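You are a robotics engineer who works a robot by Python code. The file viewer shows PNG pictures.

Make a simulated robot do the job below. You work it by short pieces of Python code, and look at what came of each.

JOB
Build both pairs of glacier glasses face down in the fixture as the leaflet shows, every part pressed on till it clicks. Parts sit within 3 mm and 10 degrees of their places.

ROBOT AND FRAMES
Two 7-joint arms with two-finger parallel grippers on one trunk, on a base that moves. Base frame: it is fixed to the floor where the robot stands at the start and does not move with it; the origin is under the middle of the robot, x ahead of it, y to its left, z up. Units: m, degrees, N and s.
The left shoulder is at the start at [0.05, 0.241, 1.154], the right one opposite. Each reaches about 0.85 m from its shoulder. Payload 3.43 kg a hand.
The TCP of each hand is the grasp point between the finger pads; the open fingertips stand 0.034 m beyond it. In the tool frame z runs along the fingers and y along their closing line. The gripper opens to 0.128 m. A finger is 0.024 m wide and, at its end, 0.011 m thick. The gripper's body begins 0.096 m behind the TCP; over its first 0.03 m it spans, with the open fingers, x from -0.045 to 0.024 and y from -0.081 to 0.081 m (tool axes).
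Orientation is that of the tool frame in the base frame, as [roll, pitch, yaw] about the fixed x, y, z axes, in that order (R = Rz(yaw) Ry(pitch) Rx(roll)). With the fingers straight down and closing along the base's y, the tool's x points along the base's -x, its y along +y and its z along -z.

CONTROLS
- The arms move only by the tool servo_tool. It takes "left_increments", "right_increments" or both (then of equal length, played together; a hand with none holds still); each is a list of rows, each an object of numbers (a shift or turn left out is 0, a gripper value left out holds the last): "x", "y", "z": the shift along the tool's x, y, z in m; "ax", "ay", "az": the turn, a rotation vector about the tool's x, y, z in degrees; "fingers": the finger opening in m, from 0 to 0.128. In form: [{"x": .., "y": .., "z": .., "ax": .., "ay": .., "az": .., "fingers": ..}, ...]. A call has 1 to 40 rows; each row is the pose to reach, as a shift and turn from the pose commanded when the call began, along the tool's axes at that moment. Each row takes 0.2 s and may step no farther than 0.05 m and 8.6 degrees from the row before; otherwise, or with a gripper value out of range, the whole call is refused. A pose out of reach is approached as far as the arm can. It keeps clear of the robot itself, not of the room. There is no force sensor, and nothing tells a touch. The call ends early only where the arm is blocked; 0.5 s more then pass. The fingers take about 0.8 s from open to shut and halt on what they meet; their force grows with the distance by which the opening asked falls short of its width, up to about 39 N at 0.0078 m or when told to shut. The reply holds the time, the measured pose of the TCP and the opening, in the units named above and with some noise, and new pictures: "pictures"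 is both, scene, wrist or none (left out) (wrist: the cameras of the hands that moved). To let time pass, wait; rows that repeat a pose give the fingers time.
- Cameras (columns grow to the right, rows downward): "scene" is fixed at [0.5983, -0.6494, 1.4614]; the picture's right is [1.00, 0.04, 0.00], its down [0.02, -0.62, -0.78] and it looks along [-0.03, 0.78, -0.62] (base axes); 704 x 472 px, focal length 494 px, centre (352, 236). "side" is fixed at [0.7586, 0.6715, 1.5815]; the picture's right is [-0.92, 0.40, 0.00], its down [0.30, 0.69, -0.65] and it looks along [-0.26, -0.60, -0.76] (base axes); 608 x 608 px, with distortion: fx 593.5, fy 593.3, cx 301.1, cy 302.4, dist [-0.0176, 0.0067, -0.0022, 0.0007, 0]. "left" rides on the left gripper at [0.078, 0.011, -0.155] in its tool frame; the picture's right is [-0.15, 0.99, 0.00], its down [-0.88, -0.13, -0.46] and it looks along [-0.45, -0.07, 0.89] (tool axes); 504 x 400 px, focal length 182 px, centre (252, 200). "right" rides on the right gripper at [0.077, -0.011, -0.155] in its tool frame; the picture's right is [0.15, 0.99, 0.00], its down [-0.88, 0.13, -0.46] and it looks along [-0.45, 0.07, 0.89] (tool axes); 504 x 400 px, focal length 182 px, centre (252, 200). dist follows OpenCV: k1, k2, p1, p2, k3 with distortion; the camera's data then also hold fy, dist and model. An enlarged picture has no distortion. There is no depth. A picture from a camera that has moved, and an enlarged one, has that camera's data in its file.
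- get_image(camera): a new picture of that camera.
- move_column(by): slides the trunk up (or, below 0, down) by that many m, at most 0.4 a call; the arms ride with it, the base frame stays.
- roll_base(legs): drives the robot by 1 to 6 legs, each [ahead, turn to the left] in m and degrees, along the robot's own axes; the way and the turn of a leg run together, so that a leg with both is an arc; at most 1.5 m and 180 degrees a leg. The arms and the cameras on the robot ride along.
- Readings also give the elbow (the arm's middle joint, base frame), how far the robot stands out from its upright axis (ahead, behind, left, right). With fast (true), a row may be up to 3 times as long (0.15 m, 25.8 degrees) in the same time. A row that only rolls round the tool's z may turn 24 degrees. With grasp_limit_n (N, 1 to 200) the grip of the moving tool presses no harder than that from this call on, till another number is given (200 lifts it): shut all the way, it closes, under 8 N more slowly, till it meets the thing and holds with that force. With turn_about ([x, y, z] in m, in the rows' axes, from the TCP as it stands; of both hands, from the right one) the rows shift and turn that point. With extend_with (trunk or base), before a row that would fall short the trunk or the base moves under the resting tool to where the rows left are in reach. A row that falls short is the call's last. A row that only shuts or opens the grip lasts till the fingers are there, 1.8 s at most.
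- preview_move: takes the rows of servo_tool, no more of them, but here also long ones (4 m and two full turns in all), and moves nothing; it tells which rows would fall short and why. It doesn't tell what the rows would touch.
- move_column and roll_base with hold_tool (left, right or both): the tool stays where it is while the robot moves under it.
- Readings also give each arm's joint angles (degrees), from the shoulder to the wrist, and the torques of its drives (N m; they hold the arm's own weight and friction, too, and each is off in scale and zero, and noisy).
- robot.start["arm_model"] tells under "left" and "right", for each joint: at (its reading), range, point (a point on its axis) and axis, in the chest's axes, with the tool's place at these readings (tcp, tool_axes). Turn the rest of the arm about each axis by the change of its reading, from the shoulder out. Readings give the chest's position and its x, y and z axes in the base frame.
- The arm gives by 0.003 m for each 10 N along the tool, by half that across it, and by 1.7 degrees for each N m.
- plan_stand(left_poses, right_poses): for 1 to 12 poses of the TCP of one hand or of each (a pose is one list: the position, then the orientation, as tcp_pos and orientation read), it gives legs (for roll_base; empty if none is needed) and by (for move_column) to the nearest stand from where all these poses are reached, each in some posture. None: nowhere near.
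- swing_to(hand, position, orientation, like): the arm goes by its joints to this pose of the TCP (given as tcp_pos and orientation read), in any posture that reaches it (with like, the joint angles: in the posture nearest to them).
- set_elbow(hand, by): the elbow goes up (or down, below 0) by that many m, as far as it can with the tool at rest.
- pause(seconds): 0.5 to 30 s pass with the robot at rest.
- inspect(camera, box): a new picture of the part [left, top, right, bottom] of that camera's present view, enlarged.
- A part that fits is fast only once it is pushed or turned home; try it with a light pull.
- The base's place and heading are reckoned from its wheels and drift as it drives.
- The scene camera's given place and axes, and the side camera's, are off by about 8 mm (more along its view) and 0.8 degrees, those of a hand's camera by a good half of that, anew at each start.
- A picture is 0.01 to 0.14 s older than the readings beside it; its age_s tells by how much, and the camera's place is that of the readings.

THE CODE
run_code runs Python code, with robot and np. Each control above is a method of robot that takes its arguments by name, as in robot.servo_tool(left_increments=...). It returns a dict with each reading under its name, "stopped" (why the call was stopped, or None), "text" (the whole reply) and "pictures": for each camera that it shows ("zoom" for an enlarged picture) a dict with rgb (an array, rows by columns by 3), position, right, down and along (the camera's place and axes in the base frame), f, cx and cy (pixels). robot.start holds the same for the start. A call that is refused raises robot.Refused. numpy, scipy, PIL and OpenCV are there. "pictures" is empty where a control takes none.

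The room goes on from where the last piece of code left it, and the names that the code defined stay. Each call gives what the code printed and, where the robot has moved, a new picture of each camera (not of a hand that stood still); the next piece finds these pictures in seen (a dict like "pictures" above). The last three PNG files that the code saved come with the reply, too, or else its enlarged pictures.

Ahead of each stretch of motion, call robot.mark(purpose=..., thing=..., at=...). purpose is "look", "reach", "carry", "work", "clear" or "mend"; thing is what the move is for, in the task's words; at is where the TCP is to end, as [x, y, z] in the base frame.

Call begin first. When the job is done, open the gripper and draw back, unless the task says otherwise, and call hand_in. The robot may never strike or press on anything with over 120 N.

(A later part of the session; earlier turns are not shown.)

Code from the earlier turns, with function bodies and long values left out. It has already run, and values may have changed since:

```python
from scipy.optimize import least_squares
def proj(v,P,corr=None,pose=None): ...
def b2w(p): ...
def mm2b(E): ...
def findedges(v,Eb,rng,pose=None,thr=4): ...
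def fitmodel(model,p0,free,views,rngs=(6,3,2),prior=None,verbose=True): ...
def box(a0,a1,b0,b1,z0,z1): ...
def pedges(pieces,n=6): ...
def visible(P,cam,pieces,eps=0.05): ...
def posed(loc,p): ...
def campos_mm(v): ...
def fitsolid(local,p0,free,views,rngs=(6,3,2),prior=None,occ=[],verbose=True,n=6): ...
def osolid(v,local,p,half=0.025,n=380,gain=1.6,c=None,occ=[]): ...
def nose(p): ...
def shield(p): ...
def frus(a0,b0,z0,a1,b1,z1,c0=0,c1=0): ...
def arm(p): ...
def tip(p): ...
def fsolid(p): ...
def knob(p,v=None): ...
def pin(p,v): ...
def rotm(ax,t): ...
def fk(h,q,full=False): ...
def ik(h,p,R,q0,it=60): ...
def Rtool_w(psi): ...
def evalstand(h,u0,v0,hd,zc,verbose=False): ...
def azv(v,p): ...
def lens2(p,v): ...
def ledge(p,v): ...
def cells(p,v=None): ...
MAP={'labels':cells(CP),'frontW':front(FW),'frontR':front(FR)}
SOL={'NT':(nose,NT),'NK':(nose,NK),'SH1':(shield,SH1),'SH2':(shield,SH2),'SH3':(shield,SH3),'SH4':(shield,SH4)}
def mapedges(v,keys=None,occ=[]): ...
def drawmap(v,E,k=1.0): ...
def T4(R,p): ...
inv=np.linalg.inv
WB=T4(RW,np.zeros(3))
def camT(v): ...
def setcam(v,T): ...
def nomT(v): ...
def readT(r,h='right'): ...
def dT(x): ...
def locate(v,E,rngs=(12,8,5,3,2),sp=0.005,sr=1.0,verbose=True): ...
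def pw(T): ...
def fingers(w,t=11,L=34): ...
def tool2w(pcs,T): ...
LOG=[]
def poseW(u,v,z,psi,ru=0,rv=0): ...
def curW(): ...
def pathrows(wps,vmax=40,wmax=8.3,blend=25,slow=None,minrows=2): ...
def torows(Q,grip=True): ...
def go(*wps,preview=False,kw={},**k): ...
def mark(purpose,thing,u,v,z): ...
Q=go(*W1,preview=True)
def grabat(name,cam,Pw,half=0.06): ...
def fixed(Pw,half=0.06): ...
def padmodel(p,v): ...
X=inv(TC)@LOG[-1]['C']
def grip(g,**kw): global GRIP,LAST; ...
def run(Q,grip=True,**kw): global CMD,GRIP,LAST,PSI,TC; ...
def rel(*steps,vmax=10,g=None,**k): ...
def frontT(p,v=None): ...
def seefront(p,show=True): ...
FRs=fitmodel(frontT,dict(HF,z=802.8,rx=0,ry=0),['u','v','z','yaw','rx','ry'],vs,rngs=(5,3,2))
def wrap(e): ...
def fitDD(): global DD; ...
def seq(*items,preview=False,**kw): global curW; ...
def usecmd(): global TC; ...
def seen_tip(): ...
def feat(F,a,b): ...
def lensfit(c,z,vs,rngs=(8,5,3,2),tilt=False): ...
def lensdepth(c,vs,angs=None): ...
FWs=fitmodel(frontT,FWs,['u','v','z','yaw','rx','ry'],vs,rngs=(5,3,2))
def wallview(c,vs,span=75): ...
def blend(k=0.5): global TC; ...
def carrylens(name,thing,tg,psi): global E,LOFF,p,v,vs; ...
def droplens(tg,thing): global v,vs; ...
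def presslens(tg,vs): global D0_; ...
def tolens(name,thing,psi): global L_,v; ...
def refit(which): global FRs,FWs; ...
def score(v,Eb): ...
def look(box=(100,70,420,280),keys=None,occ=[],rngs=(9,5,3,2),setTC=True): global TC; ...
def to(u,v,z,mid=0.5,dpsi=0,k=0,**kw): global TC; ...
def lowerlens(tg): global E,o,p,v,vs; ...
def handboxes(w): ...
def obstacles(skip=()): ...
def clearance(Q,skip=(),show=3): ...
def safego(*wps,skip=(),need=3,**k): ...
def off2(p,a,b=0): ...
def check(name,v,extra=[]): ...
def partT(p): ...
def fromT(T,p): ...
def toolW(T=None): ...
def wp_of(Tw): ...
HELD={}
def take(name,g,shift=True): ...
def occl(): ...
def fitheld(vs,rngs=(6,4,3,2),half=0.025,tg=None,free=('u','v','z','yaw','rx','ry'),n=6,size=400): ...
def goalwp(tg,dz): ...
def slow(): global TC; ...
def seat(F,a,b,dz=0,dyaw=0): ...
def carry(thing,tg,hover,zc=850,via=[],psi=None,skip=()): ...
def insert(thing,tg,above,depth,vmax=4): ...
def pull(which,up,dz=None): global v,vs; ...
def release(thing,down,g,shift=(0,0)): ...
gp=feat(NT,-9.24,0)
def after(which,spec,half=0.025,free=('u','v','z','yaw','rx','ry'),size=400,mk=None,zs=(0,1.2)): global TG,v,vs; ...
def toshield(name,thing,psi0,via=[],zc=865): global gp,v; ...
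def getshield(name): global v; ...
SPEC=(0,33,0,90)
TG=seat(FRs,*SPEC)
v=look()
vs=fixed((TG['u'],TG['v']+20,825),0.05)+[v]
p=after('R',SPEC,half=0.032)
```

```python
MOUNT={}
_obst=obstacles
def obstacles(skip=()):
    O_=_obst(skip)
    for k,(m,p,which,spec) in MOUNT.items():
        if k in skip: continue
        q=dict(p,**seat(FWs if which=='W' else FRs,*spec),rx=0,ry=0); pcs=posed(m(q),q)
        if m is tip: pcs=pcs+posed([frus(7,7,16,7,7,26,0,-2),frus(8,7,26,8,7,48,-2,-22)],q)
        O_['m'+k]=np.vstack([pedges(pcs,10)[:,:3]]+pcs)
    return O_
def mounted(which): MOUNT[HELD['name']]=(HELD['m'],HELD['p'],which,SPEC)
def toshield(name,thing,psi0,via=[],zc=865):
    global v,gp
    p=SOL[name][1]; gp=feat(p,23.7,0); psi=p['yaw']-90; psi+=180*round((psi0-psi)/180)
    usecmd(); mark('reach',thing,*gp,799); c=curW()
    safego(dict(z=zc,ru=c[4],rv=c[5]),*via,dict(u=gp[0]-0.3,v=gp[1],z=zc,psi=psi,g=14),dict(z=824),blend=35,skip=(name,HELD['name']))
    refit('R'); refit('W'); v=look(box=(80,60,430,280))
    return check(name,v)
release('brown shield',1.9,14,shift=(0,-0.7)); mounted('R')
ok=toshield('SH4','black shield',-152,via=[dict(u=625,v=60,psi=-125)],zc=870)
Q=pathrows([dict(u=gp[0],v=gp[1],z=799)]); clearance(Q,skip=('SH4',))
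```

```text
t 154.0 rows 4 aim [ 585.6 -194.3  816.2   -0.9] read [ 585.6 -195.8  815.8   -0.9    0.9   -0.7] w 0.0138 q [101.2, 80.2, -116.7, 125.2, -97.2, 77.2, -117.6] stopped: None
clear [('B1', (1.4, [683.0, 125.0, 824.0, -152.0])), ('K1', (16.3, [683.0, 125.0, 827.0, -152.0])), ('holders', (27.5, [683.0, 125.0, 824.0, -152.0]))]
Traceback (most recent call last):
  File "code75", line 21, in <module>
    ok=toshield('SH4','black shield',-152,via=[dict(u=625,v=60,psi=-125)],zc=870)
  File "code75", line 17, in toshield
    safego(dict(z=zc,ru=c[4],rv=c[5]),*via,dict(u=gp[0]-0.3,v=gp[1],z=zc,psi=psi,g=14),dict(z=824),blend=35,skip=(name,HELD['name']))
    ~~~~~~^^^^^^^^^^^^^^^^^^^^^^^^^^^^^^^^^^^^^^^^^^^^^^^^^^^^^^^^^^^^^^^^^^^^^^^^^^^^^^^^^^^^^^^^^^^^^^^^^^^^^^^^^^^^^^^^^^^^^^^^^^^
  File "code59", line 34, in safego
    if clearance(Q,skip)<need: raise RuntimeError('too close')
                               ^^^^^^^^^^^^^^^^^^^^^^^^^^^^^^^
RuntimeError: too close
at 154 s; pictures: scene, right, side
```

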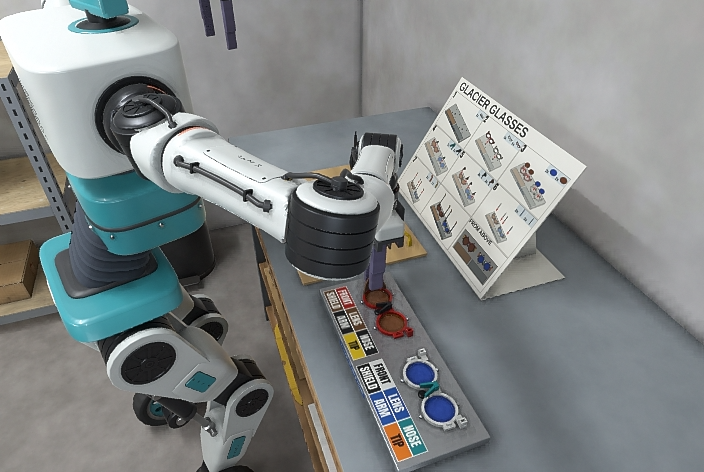

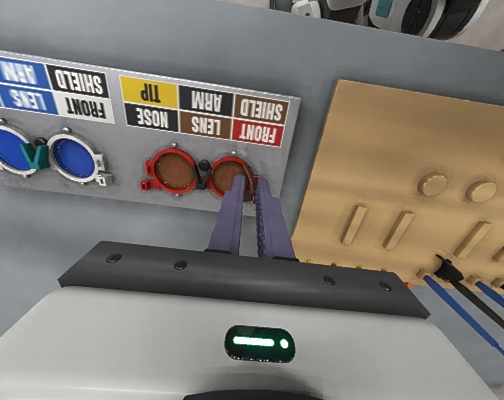

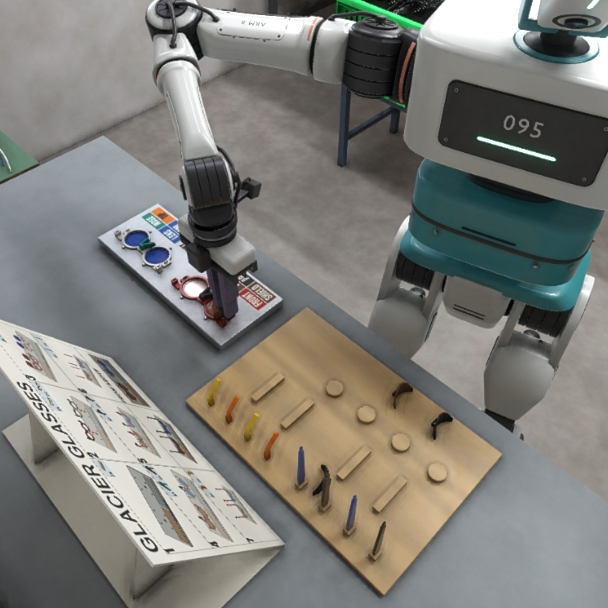

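```python
p4=SOL['SH4'][1]; pr=dict(p4,yaw=p4['yaw']+10); gp=feat(pr,25.0,0); psi=pr['yaw']-90-180
usecmd(); mark('reach','black shield',*gp,799); c=curW()
W=[dict(z=870,ru=c[4],rv=c[5]),dict(u=625,v=70,psi=-120),dict(u=gp[0]-0.6,v=gp[1],z=870,psi=psi,g=13),dict(z=824)]
clearance(pathrows(W+[dict(z=799)],blend=35),skip=('SH4','SH3'))
safego(*W,blend=35,skip=('SH4','SH3'),need=4)
refit('R'); refit('W'); v=look(box=(80,60,430,280)); ok=check('SH4',v)
```

```text
clear [('bars', (3.6, [678.0, 124.0, 799.0, -142.0])), ('B1', (4.6, [678.0, 124.0, 799.0, -142.0])), ('holders', (7.3, [678.0, 124.0, 799.0, -142.0]))]
clear [('B1', (5.1, [678.0, 124.0, 829.0, -142.0])), ('K1', (22.2, [678.0, 124.0, 826.0, -142.0])), ('holders', (28.2, [678.0, 124.0, 824.0, -142.0]))]
t 158.8 rows 22 aim [ 678.2  123.7  824.  -142.2] read [ 677.4  123.7  824.4    0.1   -0.1 -141.9] w 0.0138 q [94.4, 16.8, -109.0, 78.8, -82.2, 73.5, 38.4] stopped: None
{'u': 584.9, 'v': -250.99, 'z': 802.83, 'yaw': 0.09, 'rx': -0.06, 'ry': -0.08} n 435 med 0.46
{'u': 585.51, 'v': -430.02, 'z': 802.8, 'yaw': 0.06, 'rx': 0.04, 'ry': -0.07} n 485 med 0.27
R106 edges 397 seen at [ 678.18  124.18  824.1     0.03    0.21 -141.89] vs cmd [ 0.18  0.55 -0.3   0.03  0.21  0.27]
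{'u': 694.2, 'v': 104.12, 'yaw': 118.0} n 317 med 0.44
SH4 match 0.58 shift 0.15
at 159 s; pictures: scene, right, side, a.png
```

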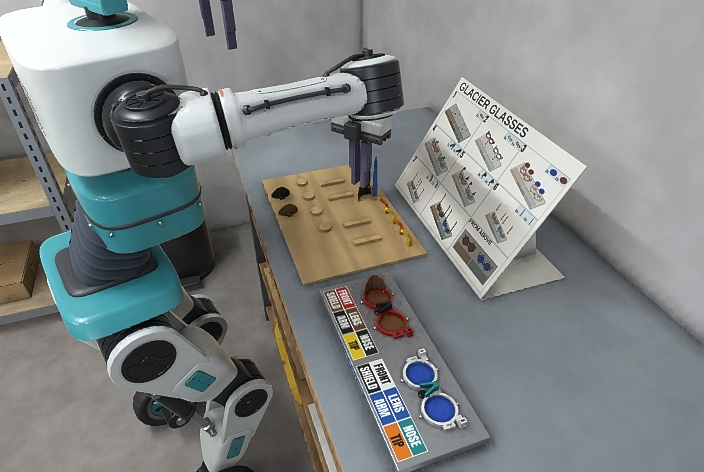

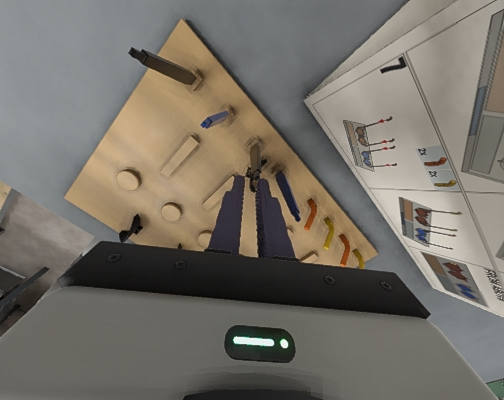

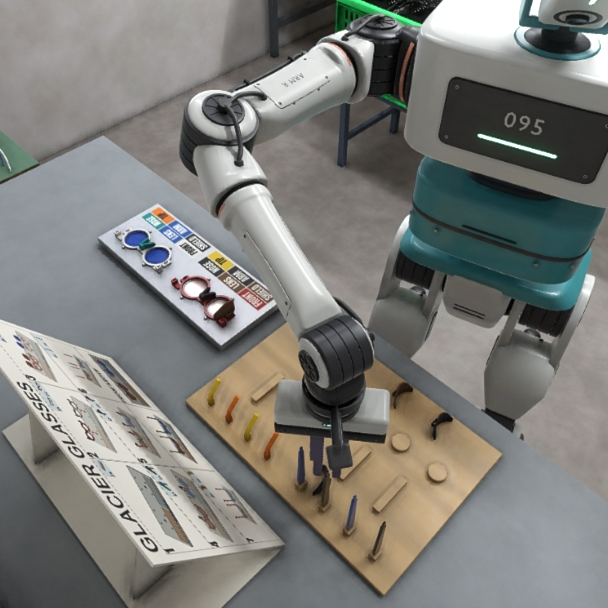

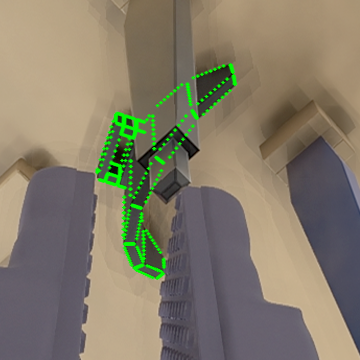

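```python
def centre(a,b=0,z=15):
    q=HELD['rel']@np.array([a,b,z,1]); HELD['rel'][1,3]-=q[1]; print('centred by %.2f'%-q[1])
to(gp[0]-0.3,gp[1],799.5,mid=0.25,vmax=8); v=look(box=(80,60,430,280))
assert check('SH4',v)
take('SH4',0); centre(23.7*np.cos(np.radians(10)),23.7*np.sin(np.radians(10)))
SPEC=(0,33,0,90); TG=seat(FWs,*SPEC)
carry('black shield',TG,9,zc=868,psi=-170,via=[dict(u=630,v=118)])
v=look(); vs=fixed((TG['u'],TG['v']+20,825),0.05)+[v]
p=fitheld(vs,tg=TG,half=0.032,rngs=(8,5,3,2))
```

```text
t 160.2 rows 6 aim [ 678.5  123.7  799.5 -142.2] read [ 679.2  124.3  799.9    0.1    0.  -141.9] w 0.0138 q [92.0, 16.3, -110.0, 77.5, -83.8, 71.4, 38.1] stopped: None
R107 edges 268 seen at [ 679.34  123.68  799.93    0.05    0.28 -141.88] vs cmd [ 1.54 -0.    0.23  0.05  0.28  0.28]
{'u': 694.24, 'v': 104.1, 'yaw': 117.95} n 255 med 0.55
SH4 match 0.41 shift 0.16
grip 0 t 161.0 read [ 679.2  124.4  799.6    0.1    0.2 -142.1] w 0.0043 None
centred by -0.92
clear [('bars', (7.7, [678.0, 124.0, 803.0, -142.0])), ('B1', (11.2, [678.0, 124.0, 803.0, -142.0])), ('holders', (14.8, [678.0, 124.0, 803.0, -142.0]))]
t 165.2 rows 19 aim [ 581.7 -373.6  825.1 -169.7] read [ 583.  -374.1  826.3    0.3    0.3 -169.8] w 0.0043 q [112.6, 108.0, -118.5, 113.6, -99.4, 86.2, 13.7] stopped: None
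R108 edges 560 seen at [ 582.74 -373.    825.97    0.3     0.13 -169.63] vs cmd [ 1.21  0.72  0.51  0.25 -0.14  0.03]
{'u': 587.17, 'v': -396.16, 'z': 813.85, 'yaw': 89.94, 'rx': 0.08, 'ry': 0.15} n 528 med 0.5
part - seat [ 1.7   0.87 11.01 -0.13]
at 165 s; pictures: scene, right, side, a.png
```

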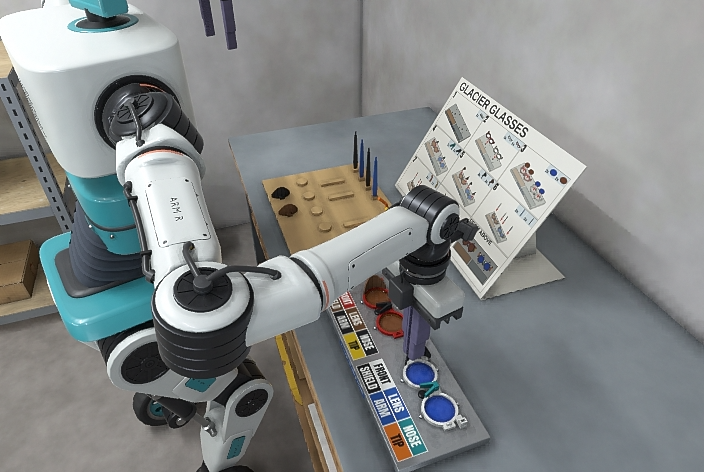

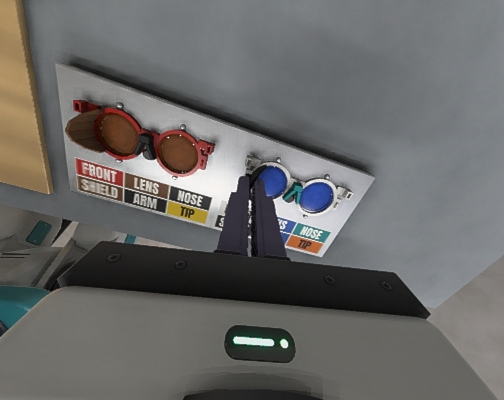

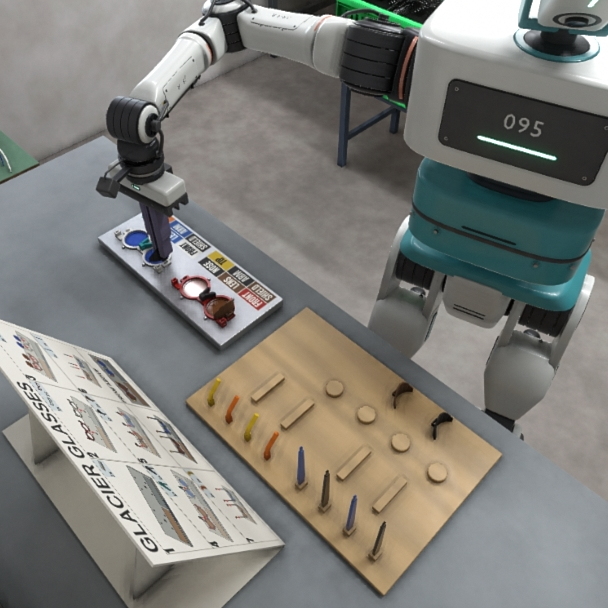

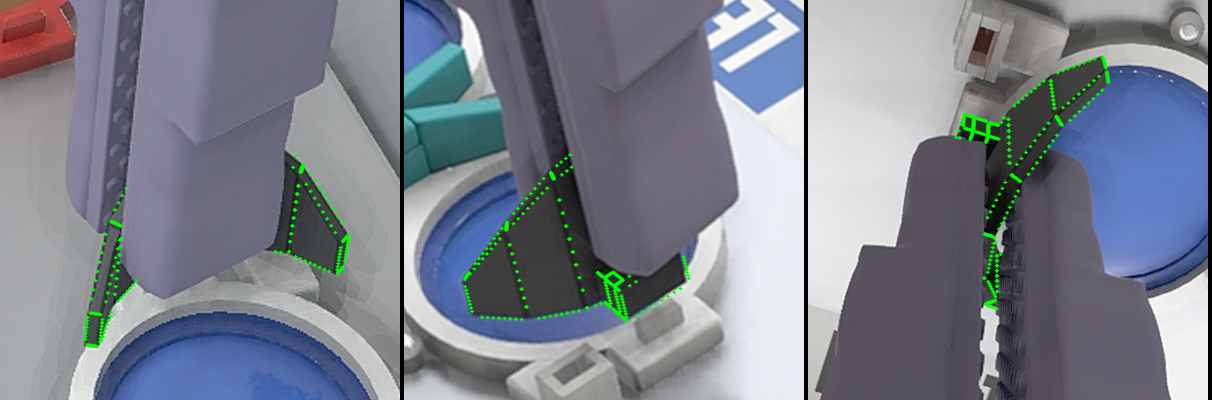

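```python
SB=np.array([0.65,0.4,0.1])
insert('black shield',TG,6.5,7)
p=after('W',SPEC,half=0.032)
if p['z']-TG['z']<0.6: pull('W',9.2)
```

```text
t 166.8 rows 8 aim [ 581.  -373.9  808.  -169.5] read [ 580.8 -374.4  816.8    0.5    0.3 -169.6] w 0.0043 q [111.3, 107.7, -119.9, 113.2, -100.0, 83.7, 13.7] stopped: None
{'u': 585.57, 'v': -429.11, 'z': 802.97, 'yaw': -0.06, 'rx': -0.3, 'ry': -0.16} n 393 med 0.26
R111 edges 544 seen at [ 581.11 -373.03  815.2     0.43    0.16 -169.57] vs cmd [ 0.79  1.28  7.28  0.27 -0.08 -0.07]
part - seat [ 0.02 -0.1   0.3   0.06 -0.06  0.28] edges 366 | by hand pose dz 0.29
t 168.2 rows 5 aim [ 581.  -373.9  817.2 -169.5] read [ 579.4 -374.3  817.4    0.3    0.2 -169.6] w 0.0043 q [111.1, 108.1, -119.1, 113.4, -99.8, 84.2, 13.6] stopped: None
R112 edges 368 seen at [ 580.59 -374.24  816.72    0.25    0.19 -169.68] vs cmd [ 0.28  0.07 -0.4   0.08 -0.05 -0.18]
front {'u': 585.55, 'v': -429.31, 'z': 802.65, 'yaw': 0.15, 'rx': 0.61, 'ry': -0.47} edges 338
front {'u': 584.99, 'v': -430.26, 'z': 804.11, 'yaw': -0.08, 'rx': 0.18, 'ry': -0.2} edges 533
part lifted 1.75, front under it lifted 1.38
at 168 s; pictures: scene, right, side, a.png
```

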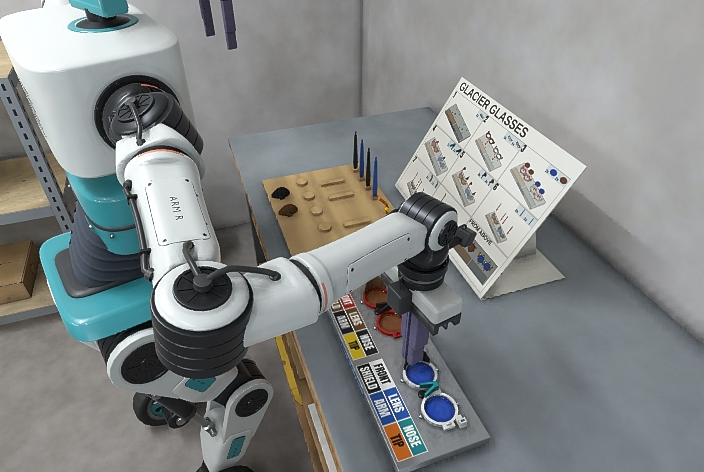

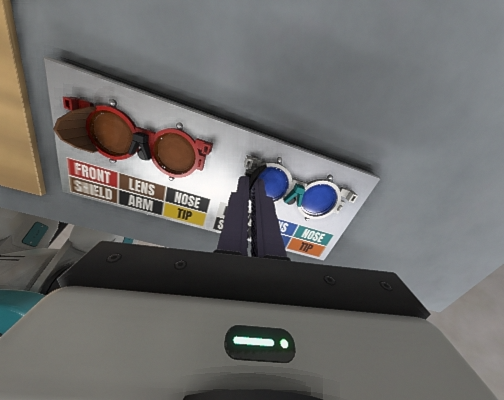

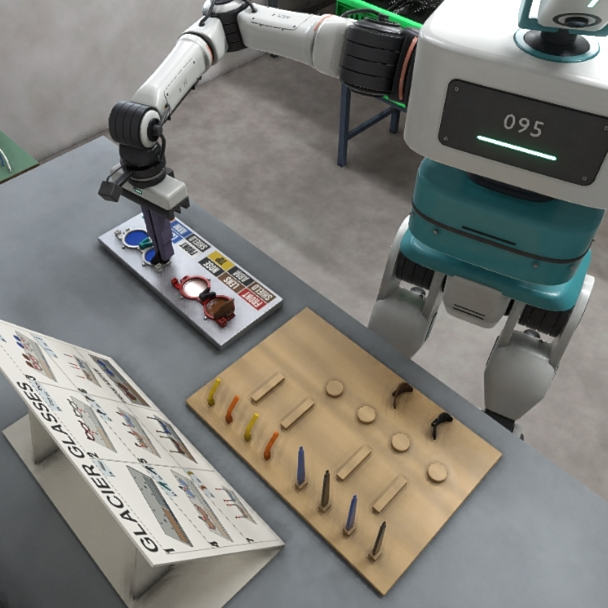

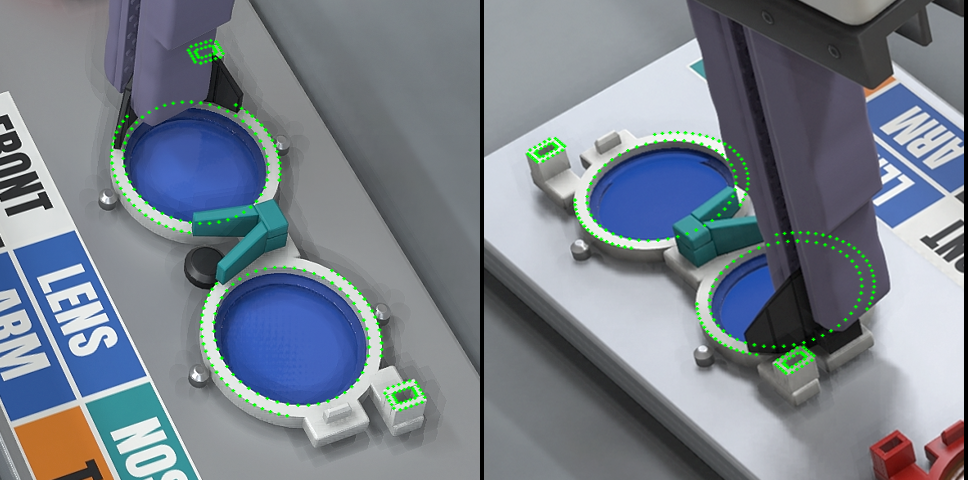

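```python
release('black shield',1.4,14,shift=(0.1,-0.2)); mounted('W')
assert toshield('SH2','black shield',-180)
getshield('SH2'); centre(23.7)
SPEC=(0,-33,0,-90); TG=seat(FWs,*SPEC)
carry('black shield',TG,9,zc=868,psi=-180)
v=look(); vs=fixed((TG['u'],TG['v']-20,825),0.05)+[v]
p=fitheld(vs,tg=TG,half=0.032,rngs=(8,5,3,2))
```

```text
t 169.4 rows 4 aim [ 581.1 -374.1  815.8 -169.5] read [ 581.6 -375.2  816.3    0.3    0.2 -169.6] w 0.0142 q [111.0, 108.0, -119.1, 113.2, -99.7, 84.1, 13.4] stopped: None
clear [('mSH3', (33.9, [556.0, -211.0, 865.0, -173.0])), ('SH1', (45.5, [507.0, 124.0, 865.0, -179.0])), ('bars', (89.4, [535.0, -69.0, 865.0, -175.0]))]
t 173.6 rows 19 aim [ 497.7  184.1  824.  -180.4] read [498.3 183.6 825.6   0.1   0.  179.8] w 0.0142 q [97.6, 4.8, -109.0, 101.2, -85.8, 70.7, 111.0] stopped: None
{'u': 584.91, 'v': -250.99, 'z': 802.83, 'yaw': 0.09, 'rx': -0.06, 'ry': -0.09} n 432 med 0.47
{'u': 585.48, 'v': -430.38, 'z': 802.64, 'yaw': 0.19, 'rx': -0.02, 'ry': 0.28} n 330 med 0.53
R116 edges 243 seen at [497.7  184.06 825.59   0.1   -0.08 179.77] vs cmd [ 0.22  0.03  1.19  0.1  -0.08  0.17]
{'u': 498.09, 'v': 207.83, 'yaw': -90.18} n 360 med 0.48
SH2 match 0.75 shift 0.06
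t 175.2 rows 7 aim [ 498.   184.1  799.  -180.4] read [497.  182.2 800.2  -0.    0.  179.8] w 0.0142 q [94.9, 4.1, -111.3, 100.1, -88.6, 68.6, 111.4] stopped: None
R117 edges 238 seen at [497.24 183.81 799.74   0.1   -0.03 179.81] vs cmd [-0.04 -0.27  0.54  0.1  -0.03  0.21]
{'u': 498.08, 'v': 207.85, 'yaw': -90.11} n 336 med 0.47
SH2 match 0.69 shift 0.07
grip 0 t 175.7 read [497.2 182.1 800.2   0.    0.  179.7] w 0.0049 None
centred by 0.32
clear [('mSH4', (32.4, [572.0, -387.0, 868.0, -180.0])), ('mSH3', (38.9, [548.0, -203.0, 868.0, -180.0])), ('SH1', (48.5, [509.0, 100.0, 868.0, -180.0]))]
t 180.5 rows 22 aim [ 584.9 -487.1  824.9 -179.6] read [ 584.9 -486.9  825.1    0.     0.  -179.7] w 0.0044 q [116.7, 111.6, -117.8, 94.1, -99.9, 88.1, 1.0] stopped: None
R118 edges 255 seen at [ 585.32 -485.86  825.83    1.03   -0.08 -179.34] vs cmd [ 0.59  1.33  0.56  0.93 -0.05  0.26]
{'u': 585.45, 'v': -462.14, 'z': 812.98, 'yaw': -88.38, 'rx': 0.23, 'ry': -0.95} n 347 med 0.52
part - seat [-0.14  1.24 10.14  1.44]
at 180 s; pictures: scene, right, side, a.png
```

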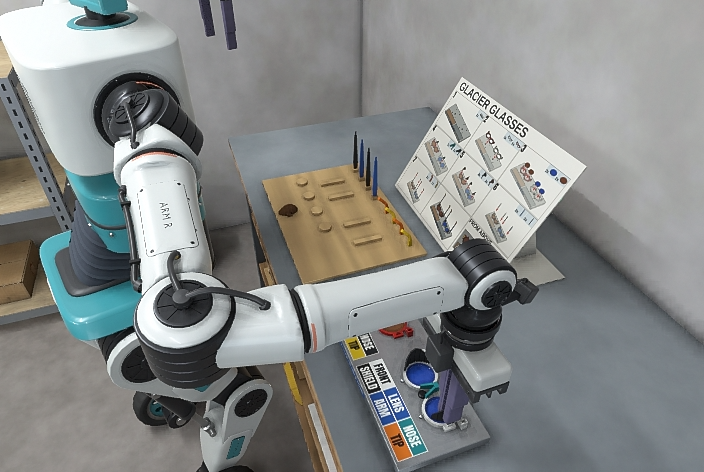

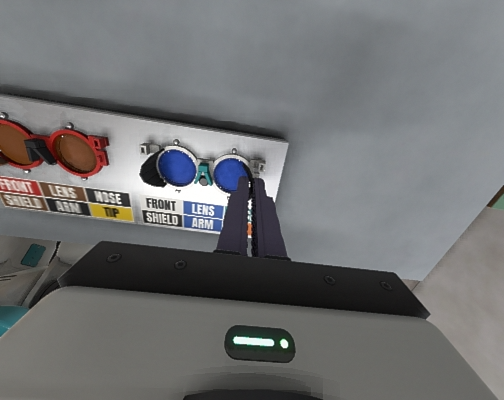

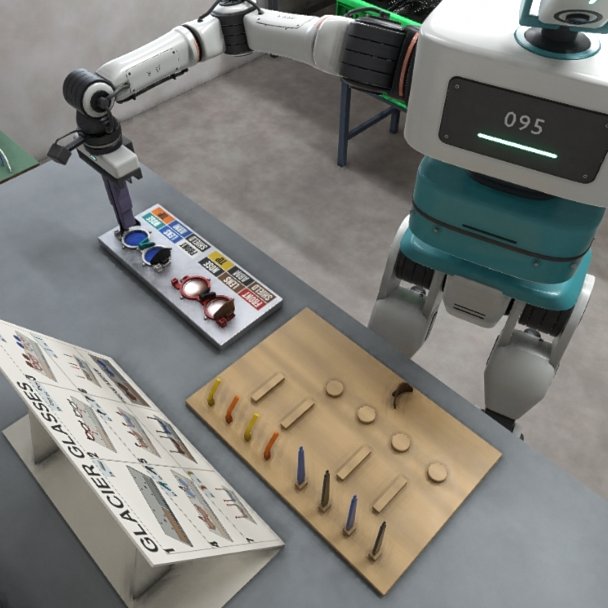

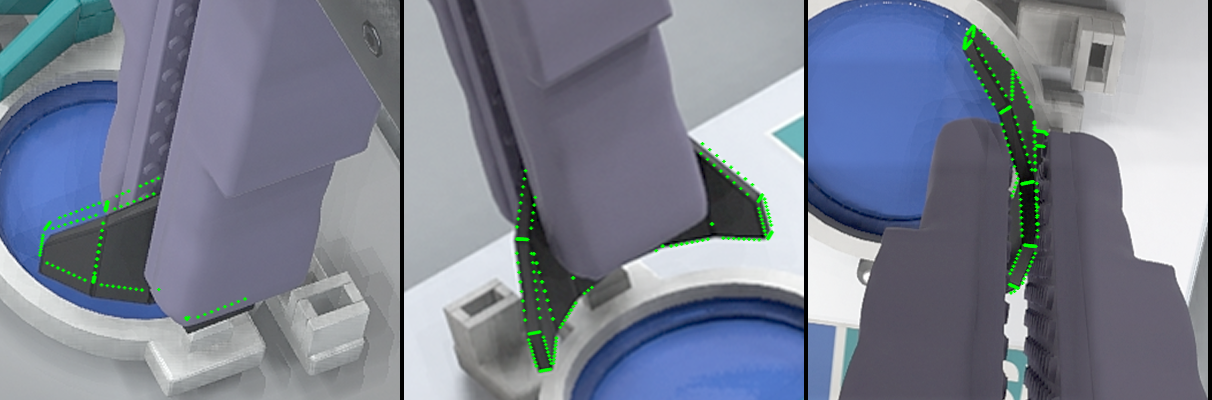

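```python
def rob(e,c): return np.sign(e)*c*np.sqrt(np.log1p((e/c)**2))
def locate(v,E,rngs=(12,8,5,3,2),sp=0.005,sr=1.0,verbose=True):
    Eb=mm2b(E); T0=camT(v); x=np.zeros(6)
    def pose(x): T=T0@dT(x); return T[:3,3],T[:3,:3].T
    for rng in rngs:
        uv,n,ok=findedges(v,Eb,rng,pose=pose(x)); c=max(0.6,rng/4); k=max(1,rng/3)
        f=lambda x: np.r_[rob(((proj(v,Eb[ok,:3],pose=pose(x))-uv[ok])*n[ok]).sum(1),c),k*x[:3]/sp*0.5,k*x[3:]/np.radians(sr)]
        s=least_squares(f,x,x_scale=1e-3); x=s.x
    setcam(v,T0@dT(x)); return camT(v)
def refit(which,flat=True):
    global FWs,FRs
    F=FWs if which=='W' else FRs; v0=-430.6 if which=='W' else -250.6
    vs=fixed((585,v0,803),0.085); best=None
    for du,dv in((None,None),(0,0),(0,1),(0,-1),(0.7,0),(-0.7,0)):
        p0=dict(F,z=802.84,rx=0,ry=0)
        if du is not None: p0.update(u=585.33+du,v=v0+dv,yaw=0)
        q=fitmodel(frontT,p0,['u','v','yaw'],vs,rngs=(5,3,2),verbose=False); sc=sum(score(vv,mm2b(frontT(q))) for vv in vs)
        if best is None or sc>best[0]: best=(sc,q)
    F=fitmodel(frontT,best[1],['u','v','z','yaw','rx','ry'],vs,rngs=(2,),verbose=False); MAP['seat'+which]=frontT(F)
    print('front',which,{k:round(float(F[k]),2) for k in('u','v','z','yaw','rx','ry')},'edges',best[0])
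    if which=='W': FWs=F
    else: FRs=F
    return vs
LOG.pop(); refit('W'); refit('R'); TG=seat(FWs,*SPEC)
HELD['rel']=inv(LOGT:=inv(WB)@np.eye(4))@np.eye(4) if False else HELD['rel']
rel0=inv(toolW(LOG[-1]['C']@inv(X)))@partT(HELD['p']); HELD['rel']=rel0; centre(23.7)
v=look(); vs=fixed((TG['u'],TG['v']-20,825),0.05)+[v]
p=fitheld(vs,tg=TG,half=0.032,rngs=(8,5,3,2))
```

```text
front W {'u': 585.56, 'v': -431.5, 'z': 802.83, 'yaw': 0.19, 'rx': 0.04, 'ry': -0.16} edges 360
front R {'u': 585.17, 'v': -251.02, 'z': 803.04, 'yaw': 0.03, 'rx': 0.1, 'ry': -0.26} edges 243
centred by 0.32
R122 edges 307 seen at [ 585.   -487.23  824.74    0.23   -0.11 -179.57] vs cmd [ 0.27 -0.04 -0.53  0.12 -0.08  0.03]
{'u': 584.91, 'v': -463.48, 'z': 811.83, 'yaw': -88.46, 'rx': -0.07, 'ry': -0.39} n 392 med 0.49
part - seat [-0.75  1.02  8.99  1.35]
at 180 s; pictures: a.png
```

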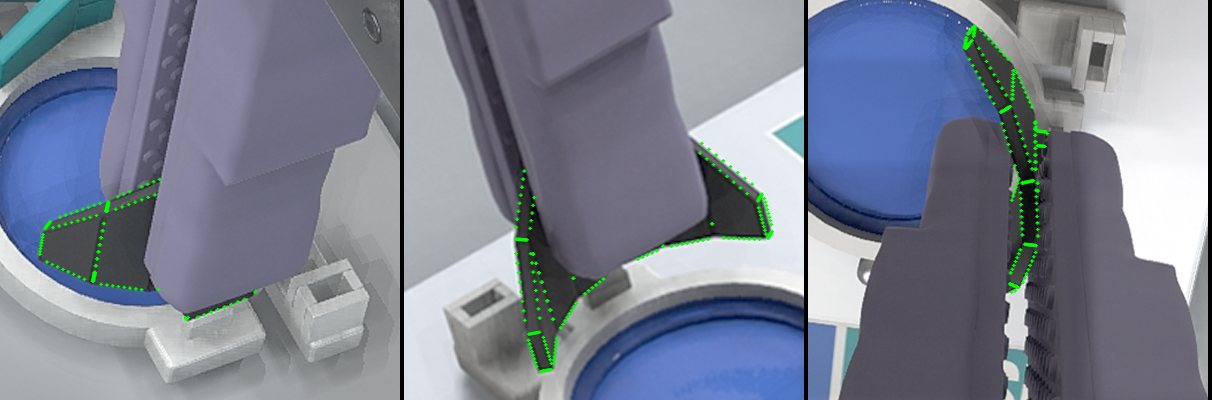

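```python
SB=np.array([0.55,0.25,0.0])
insert('black shield',TG,6.5,7)
p=after('W',SPEC,half=0.032)
if p['z']-TG['z']<0.6: pull('W',9.4)
```

```text
t 182.2 rows 8 aim [ 585.2 -488.3  808.6 -180.9] read [ 585.7 -488.9  816.2    0.     0.   179.2] w 0.0044 q [116.2, 110.9, -119.5, 92.7, -99.2, 85.8, 1.7] stopped: None
front W {'u': 586.03, 'v': -431.9, 'z': 802.83, 'yaw': 0.36, 'rx': 0.12, 'ry': -0.16} edges 310
R125 edges 308 seen at [ 585.84 -488.6   815.95    0.11   -0.05  179.19] vs cmd [ 1.22 -0.02  7.37  0.28 -0.01  0.11]
part - seat [-0.04  0.14  0.05  0.05  0.09 -0.16] edges 277 | by hand pose dz 0.25
t 183.6 rows 5 aim [ 585.2 -488.3  818.  -180.9] read [ 586.3 -488.4  818.5   -0.1    0.   179.2] w 0.0044 q [115.8, 111.2, -118.5, 93.1, -99.1, 86.4, 1.8] stopped: None
R126 edges 107 seen at [ 585.75 -488.6   818.68   -0.     -0.05  179.19] vs cmd [ 1.13 -0.02  0.7   0.17 -0.01  0.11]
front {'u': 585.58, 'v': -432.13, 'z': 802.19, 'yaw': 0.29, 'rx': -0.2, 'ry': -2.16} edges 291
front {'u': 586.04, 'v': -431.88, 'z': 805.24, 'yaw': 0.31, 'rx': -0.23, 'ry': 0.1} edges 508
part lifted 2.83, front under it lifted 2.53
at 184 s; pictures: scene, right, side, a.png
```

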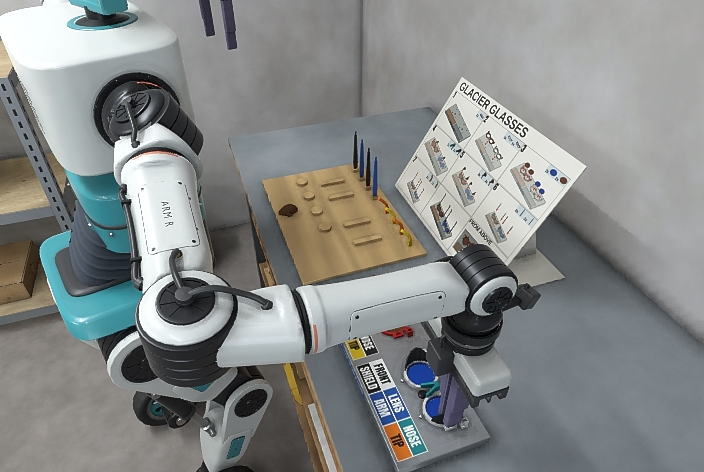

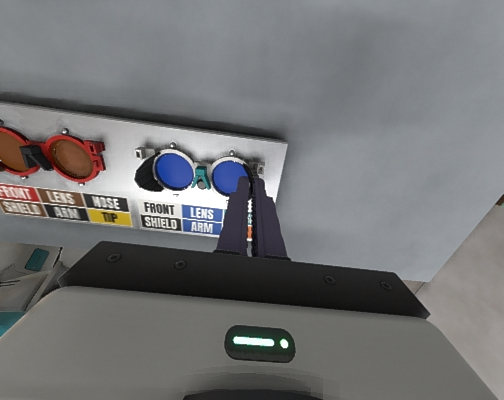

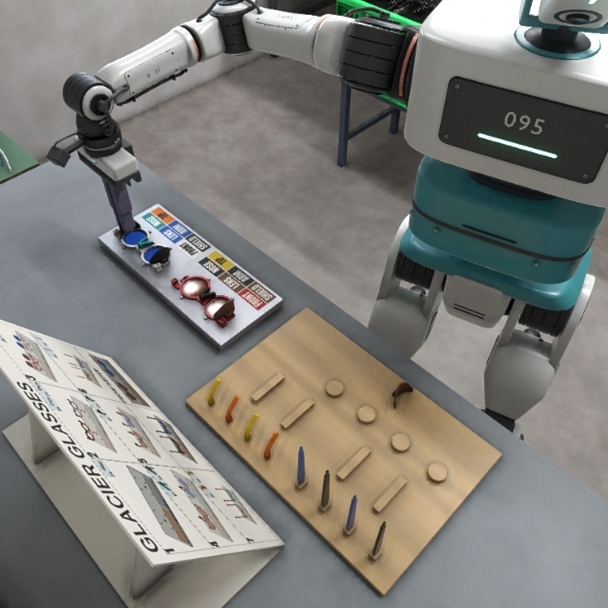

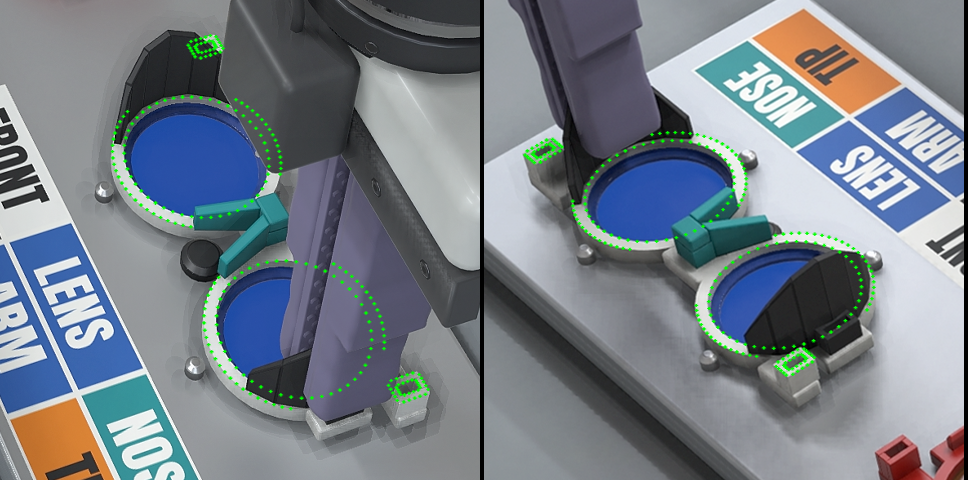

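```python
release('black shield',2.6,14,shift=(-0.4,1.1)); mounted('W')
assert toshield('SH1','brown shield',-180)
getshield('SH1'); centre(23.7)
SPEC=(0,-33,0,-90); TG=seat(FRs,*SPEC)
carry('brown shield',TG,9,zc=868,psi=-180)
v=look(); vs=fixed((TG['u'],TG['v']-20,825),0.05)+[v]
p=fitheld(vs,tg=TG,half=0.032,rngs=(8,5,3,2))
```

```text
t 184.9 rows 4 aim [ 584.8 -487.2  815.4 -180.9] read [ 584.1 -488.1  814.9   -0.     0.   179.1] w 0.0136 q [115.6, 111.4, -118.6, 93.5, -99.2, 86.1, 2.1] stopped: None
clear [('mSH4', (29.6, [570.0, -389.0, 865.0, -181.0])), ('mSH3', (38.2, [544.0, -209.0, 865.0, -181.0])), ('bars', (95.9, [525.0, -80.0, 865.0, -181.0]))]
t 189.4 rows 20 aim [ 497.8  109.1  824.  -180.3] read [496.7 108.  823.9  -0.1   0.3 179.4] w 0.0136 q [99.9, 17.6, -111.8, 116.3, -89.8, 69.1, 113.8] stopped: None
front R {'u': 584.92, 'v': -251.0, 'z': 802.82, 'yaw': 0.09, 'rx': -0.07, 'ry': -0.09} edges 354
front W {'u': 584.59, 'v': -430.79, 'z': 802.79, 'yaw': 0.17, 'rx': 0.04, 'ry': -0.03} edges 371
R130 edges 130 seen at [497.25 109.02 822.65  -0.11   0.32 179.35] vs cmd [-0.3   0.04 -1.75 -0.11  0.32 -0.33]
{'u': 498.18, 'v': 132.78, 'yaw': -90.28} n 352 med 0.44
SH1 match 0.72 shift 0.01
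t 191.1 rows 7 aim [ 498.1  109.1  799.  -180.3] read [497.8 106.8 798.4  -0.1   0.3 179.4] w 0.0136 q [98.0, 16.6, -114.8, 115.3, -92.8, 66.4, 114.5] stopped: None
R131 edges 123 seen at [496.87 107.88 797.98  -0.07   0.33 179.36] vs cmd [-0.49 -1.16 -1.22 -0.07  0.33 -0.32]
{'u': 498.16, 'v': 132.77, 'yaw': -90.25} n 318 med 0.46
SH1 match 0.69 shift 0.03
grip 0 t 191.9 read [497.8 106.9 798.3  -0.1   0.3 179.4] w 0.0047 None
centred by 1.22
clear [('mSH3', (34.2, [562.0, -201.0, 868.0, -180.0])), ('mSH4', (47.9, [584.0, -308.0, 823.0, -180.0])), ('bars', (91.9, [535.0, -73.0, 868.0, -180.0]))]
t 195.5 rows 16 aim [ 583.8 -307.7  823.1 -180.2] read [ 583.8 -308.6  823.5   -0.1    0.3  179.4] w 0.0046 q [112.0, 100.9, -121.7, 120.1, -98.7, 83.2, 37.7] stopped: None
R132 edges 613 seen at [ 584.4  -308.16  822.98   -0.02    0.06  179.56] vs cmd [ 0.77 -0.37 -0.53  0.05 -0.27 -0.21]
{'u': 584.73, 'v': -284.38, 'z': 811.27, 'yaw': -88.54, 'rx': -0.51, 'ry': -0.33} n 396 med 0.48
part - seat [-0.23 -0.37  8.43  1.38]
at 196 s; pictures: scene, right, side, a.png
```

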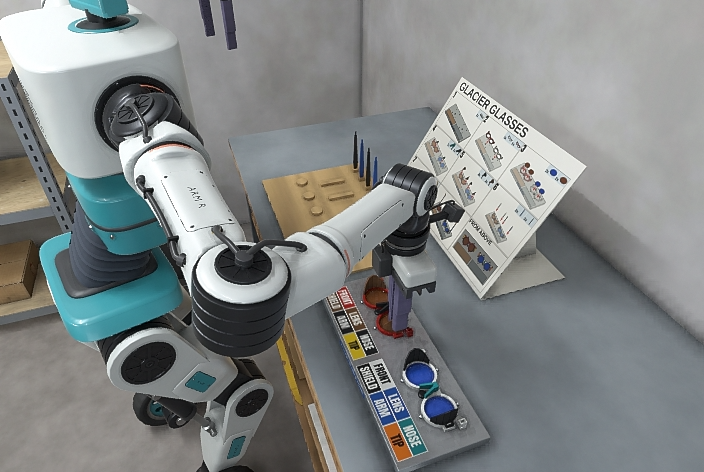

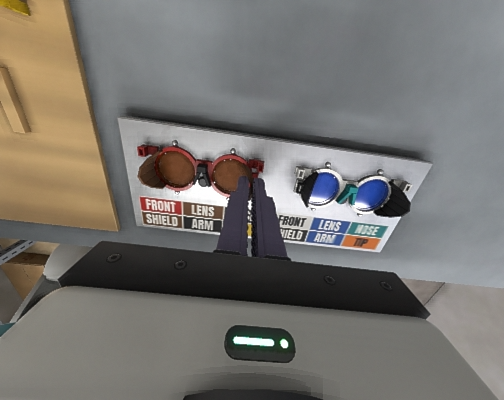

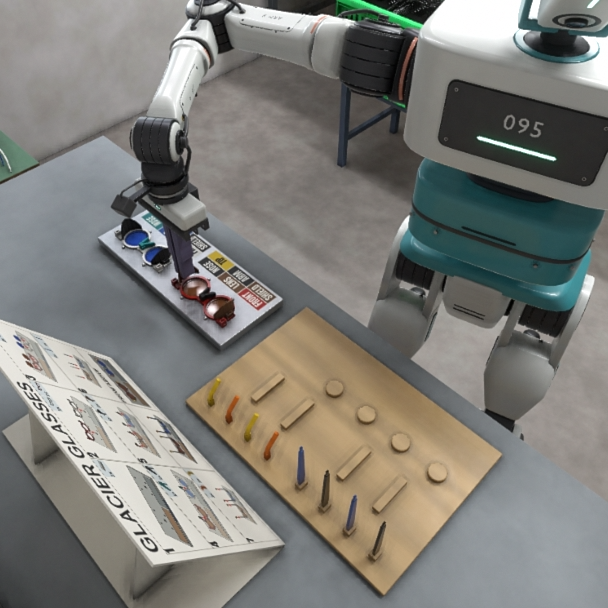

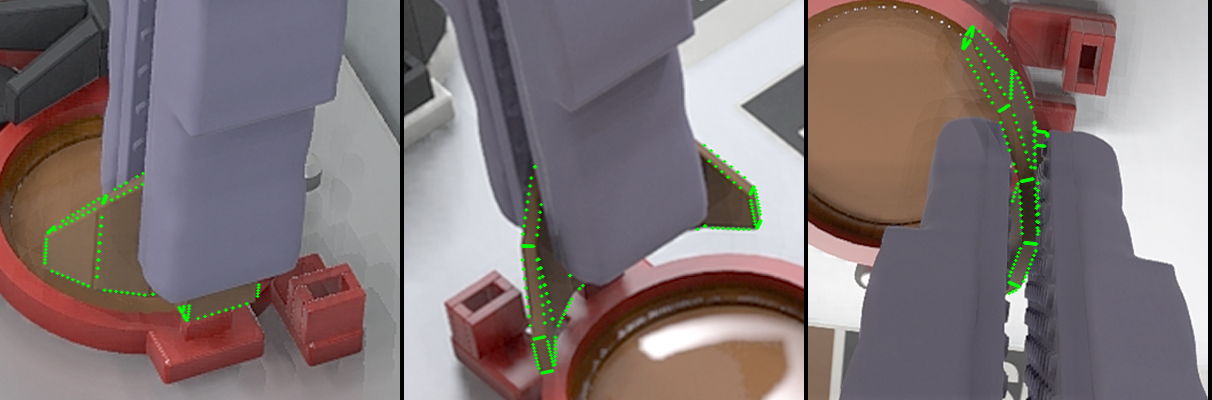

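```python
SB=np.array([0.65,0.05,0.0])
insert('brown shield',TG,6.5,7)
p=after('R',SPEC,half=0.032)
if p['z']-TG['z']<0.6: pull('R',9.2)
```

```text
t 197.0 rows 7 aim [ 584.  -307.8  807.4 -181.8] read [ 583.3 -308.6  815.8   -0.1    0.6  178.3] w 0.0046 q [110.7, 100.8, -122.5, 120.0, -99.6, 80.9, 39.1] stopped: None
front R {'u': 584.82, 'v': -251.02, 'z': 802.87, 'yaw': -0.17, 'rx': 0.14, 'ry': -0.3} edges 279
R135 edges 593 seen at [ 583.77 -307.62  814.69   -0.15    0.5   178.27] vs cmd [ 0.46  0.27  7.29  0.21 -0.06  0.09]
part - seat [-0.07  0.25 -0.01  0.06 -0.11 -0.16] edges 288 | by hand pose dz 0.20
t 198.2 rows 5 aim [ 584.  -307.8  816.6 -181.8] read [ 582.9 -306.6  817.    -0.1    0.6  178.3] w 0.0046 q [110.6, 101.1, -121.7, 120.5, -99.4, 81.5, 39.2] stopped: None
R136 edges 409 seen at [ 583.51 -307.19  816.65   -0.16    0.5   178.32] vs cmd [ 0.19  0.7   0.04  0.2  -0.05  0.14]
front {'u': 584.62, 'v': -250.55, 'z': 804.52, 'yaw': -0.22, 'rx': -0.25, 'ry': -0.12} edges 459
front {'u': 584.62, 'v': -250.54, 'z': 804.52, 'yaw': -0.22, 'rx': -0.25, 'ry': -0.15} edges 462
part lifted 1.94, front under it lifted 1.83
at 198 s; pictures: scene, right, side, a.png
```

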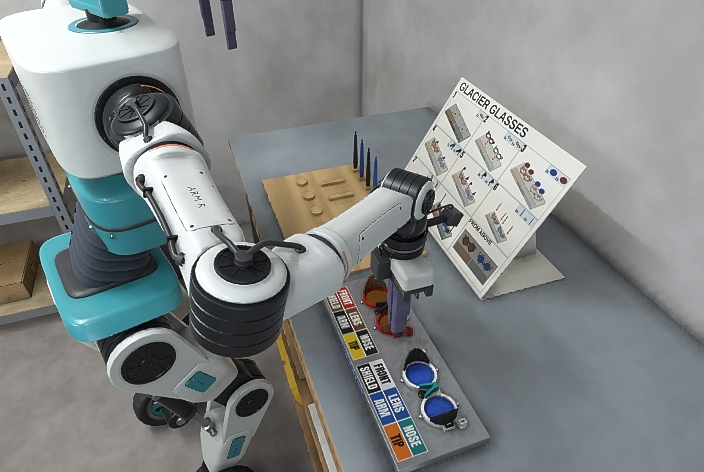

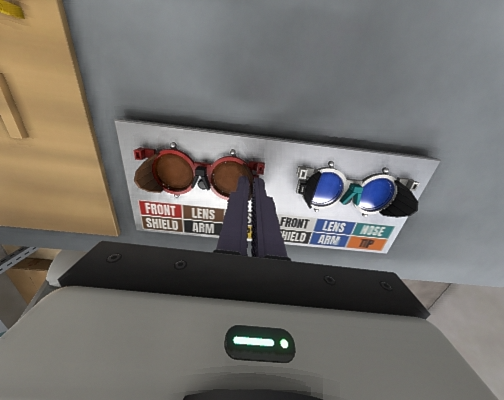

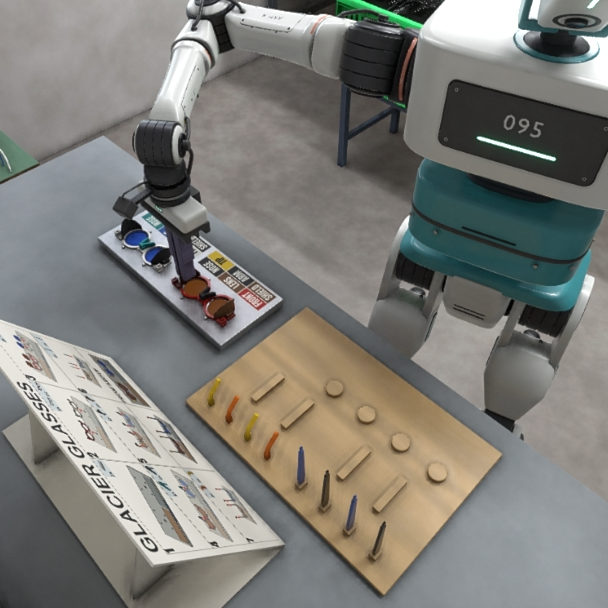

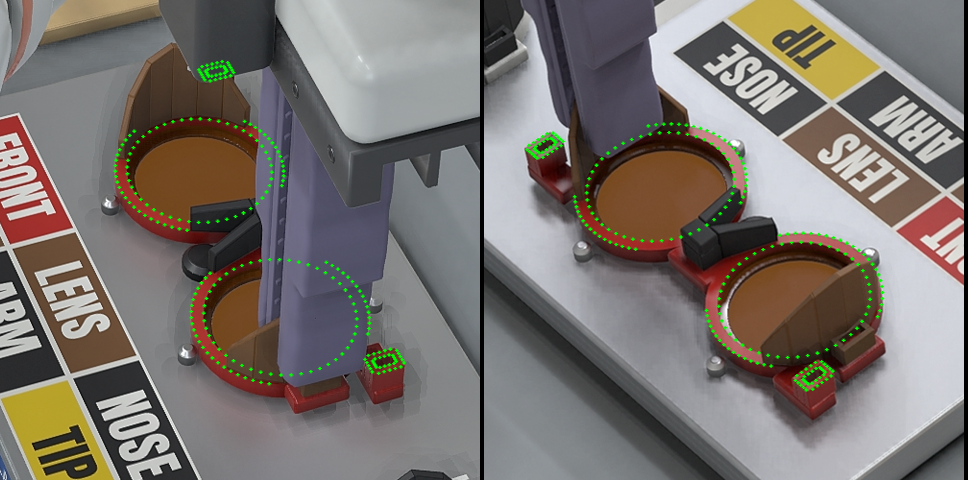

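```python
release('brown shield',1.8,12,shift=(0.4,-0.2)); mounted('R')
def toarm(name,thing,first,zl=915):
    global v,gp
    p=SOL[name][1]; gp=np.array([p['u'],p['v']]); usecmd(); mark('reach',thing,*gp,830.5); c=curW()
    W=first+[dict(u=675,v=gp[1]-35,z=zl,psi=-180,g=12),dict(u=gp[0]-0.8,v=gp[1],z=zl),dict(z=831)]
    Q=pathrows(W,blend=20)
    if clearance(Q,skip=(name,HELD['name']))<4: raise RuntimeError('close')
    clearance(Q,skip=[k for k in list(SOL)+list(MOUNT) if k!=name])
    run(Q,True)
    refit('R'); refit('W'); v=look(box=(80,40,430,280))
    return check(name,v)
c=curW()
ok=toarm('B1','blue arm',[dict(z=870,ru=c[4],rv=c[5])])
```

```text
t 199.5 rows 4 aim [ 584.4 -308.   814.8 -181.8] read [ 584.5 -308.4  814.8   -0.2    0.6  178.3] w 0.0118 q [110.4, 101.0, -121.9, 120.1, -99.4, 81.1, 39.0] stopped: None
clear [('K1', (18.4, [707.0, 104.0, 831.0, -180.0])), ('holders', (34.3, [707.0, 104.0, 831.0, -180.0])), ('mSH4', (40.3, [584.0, -308.0, 818.0, -182.0]))]
clear [('B1', (0.9, [704.0, 100.0, 895.0, -180.0])), ('holders', (34.3, [707.0, 104.0, 831.0, -180.0])), ('bars', (48.2, [707.0, 104.0, 831.0, -180.0]))]
t 203.2 rows 17 aim [ 707.4  104.   831.  -180. ] read [715.  117.4 895.7  -2.4   1.7 179.5] w 0.0159 q [101.0, 19.3, -106.1, 75.6, -77.5, 78.0, 70.7] stopped: stopped in row 17 (right hand): the arm was blocked; the commanded pose is now the measured one
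front R {'u': 585.39, 'v': -251.01, 'z': 802.81, 'yaw': -0.19, 'rx': -0.06, 'ry': -0.03} edges 329
front W {'u': 584.59, 'v': -430.78, 'z': 802.79, 'yaw': 0.17, 'rx': 0.04, 'ry': -0.02} edges 369
R140 edges 295 seen at [715.73 116.95 894.3   -2.26   1.77 179.51] vs cmd [ 8.49 13.03 62.9  -2.26  1.77 -0.49]
{'u': 708.18, 'v': 103.13, 'yaw': 1.79} n 35 med 0.27
B1 match 0.18 shift 0.89
at 203 s; pictures: scene, right, side, a.png
```

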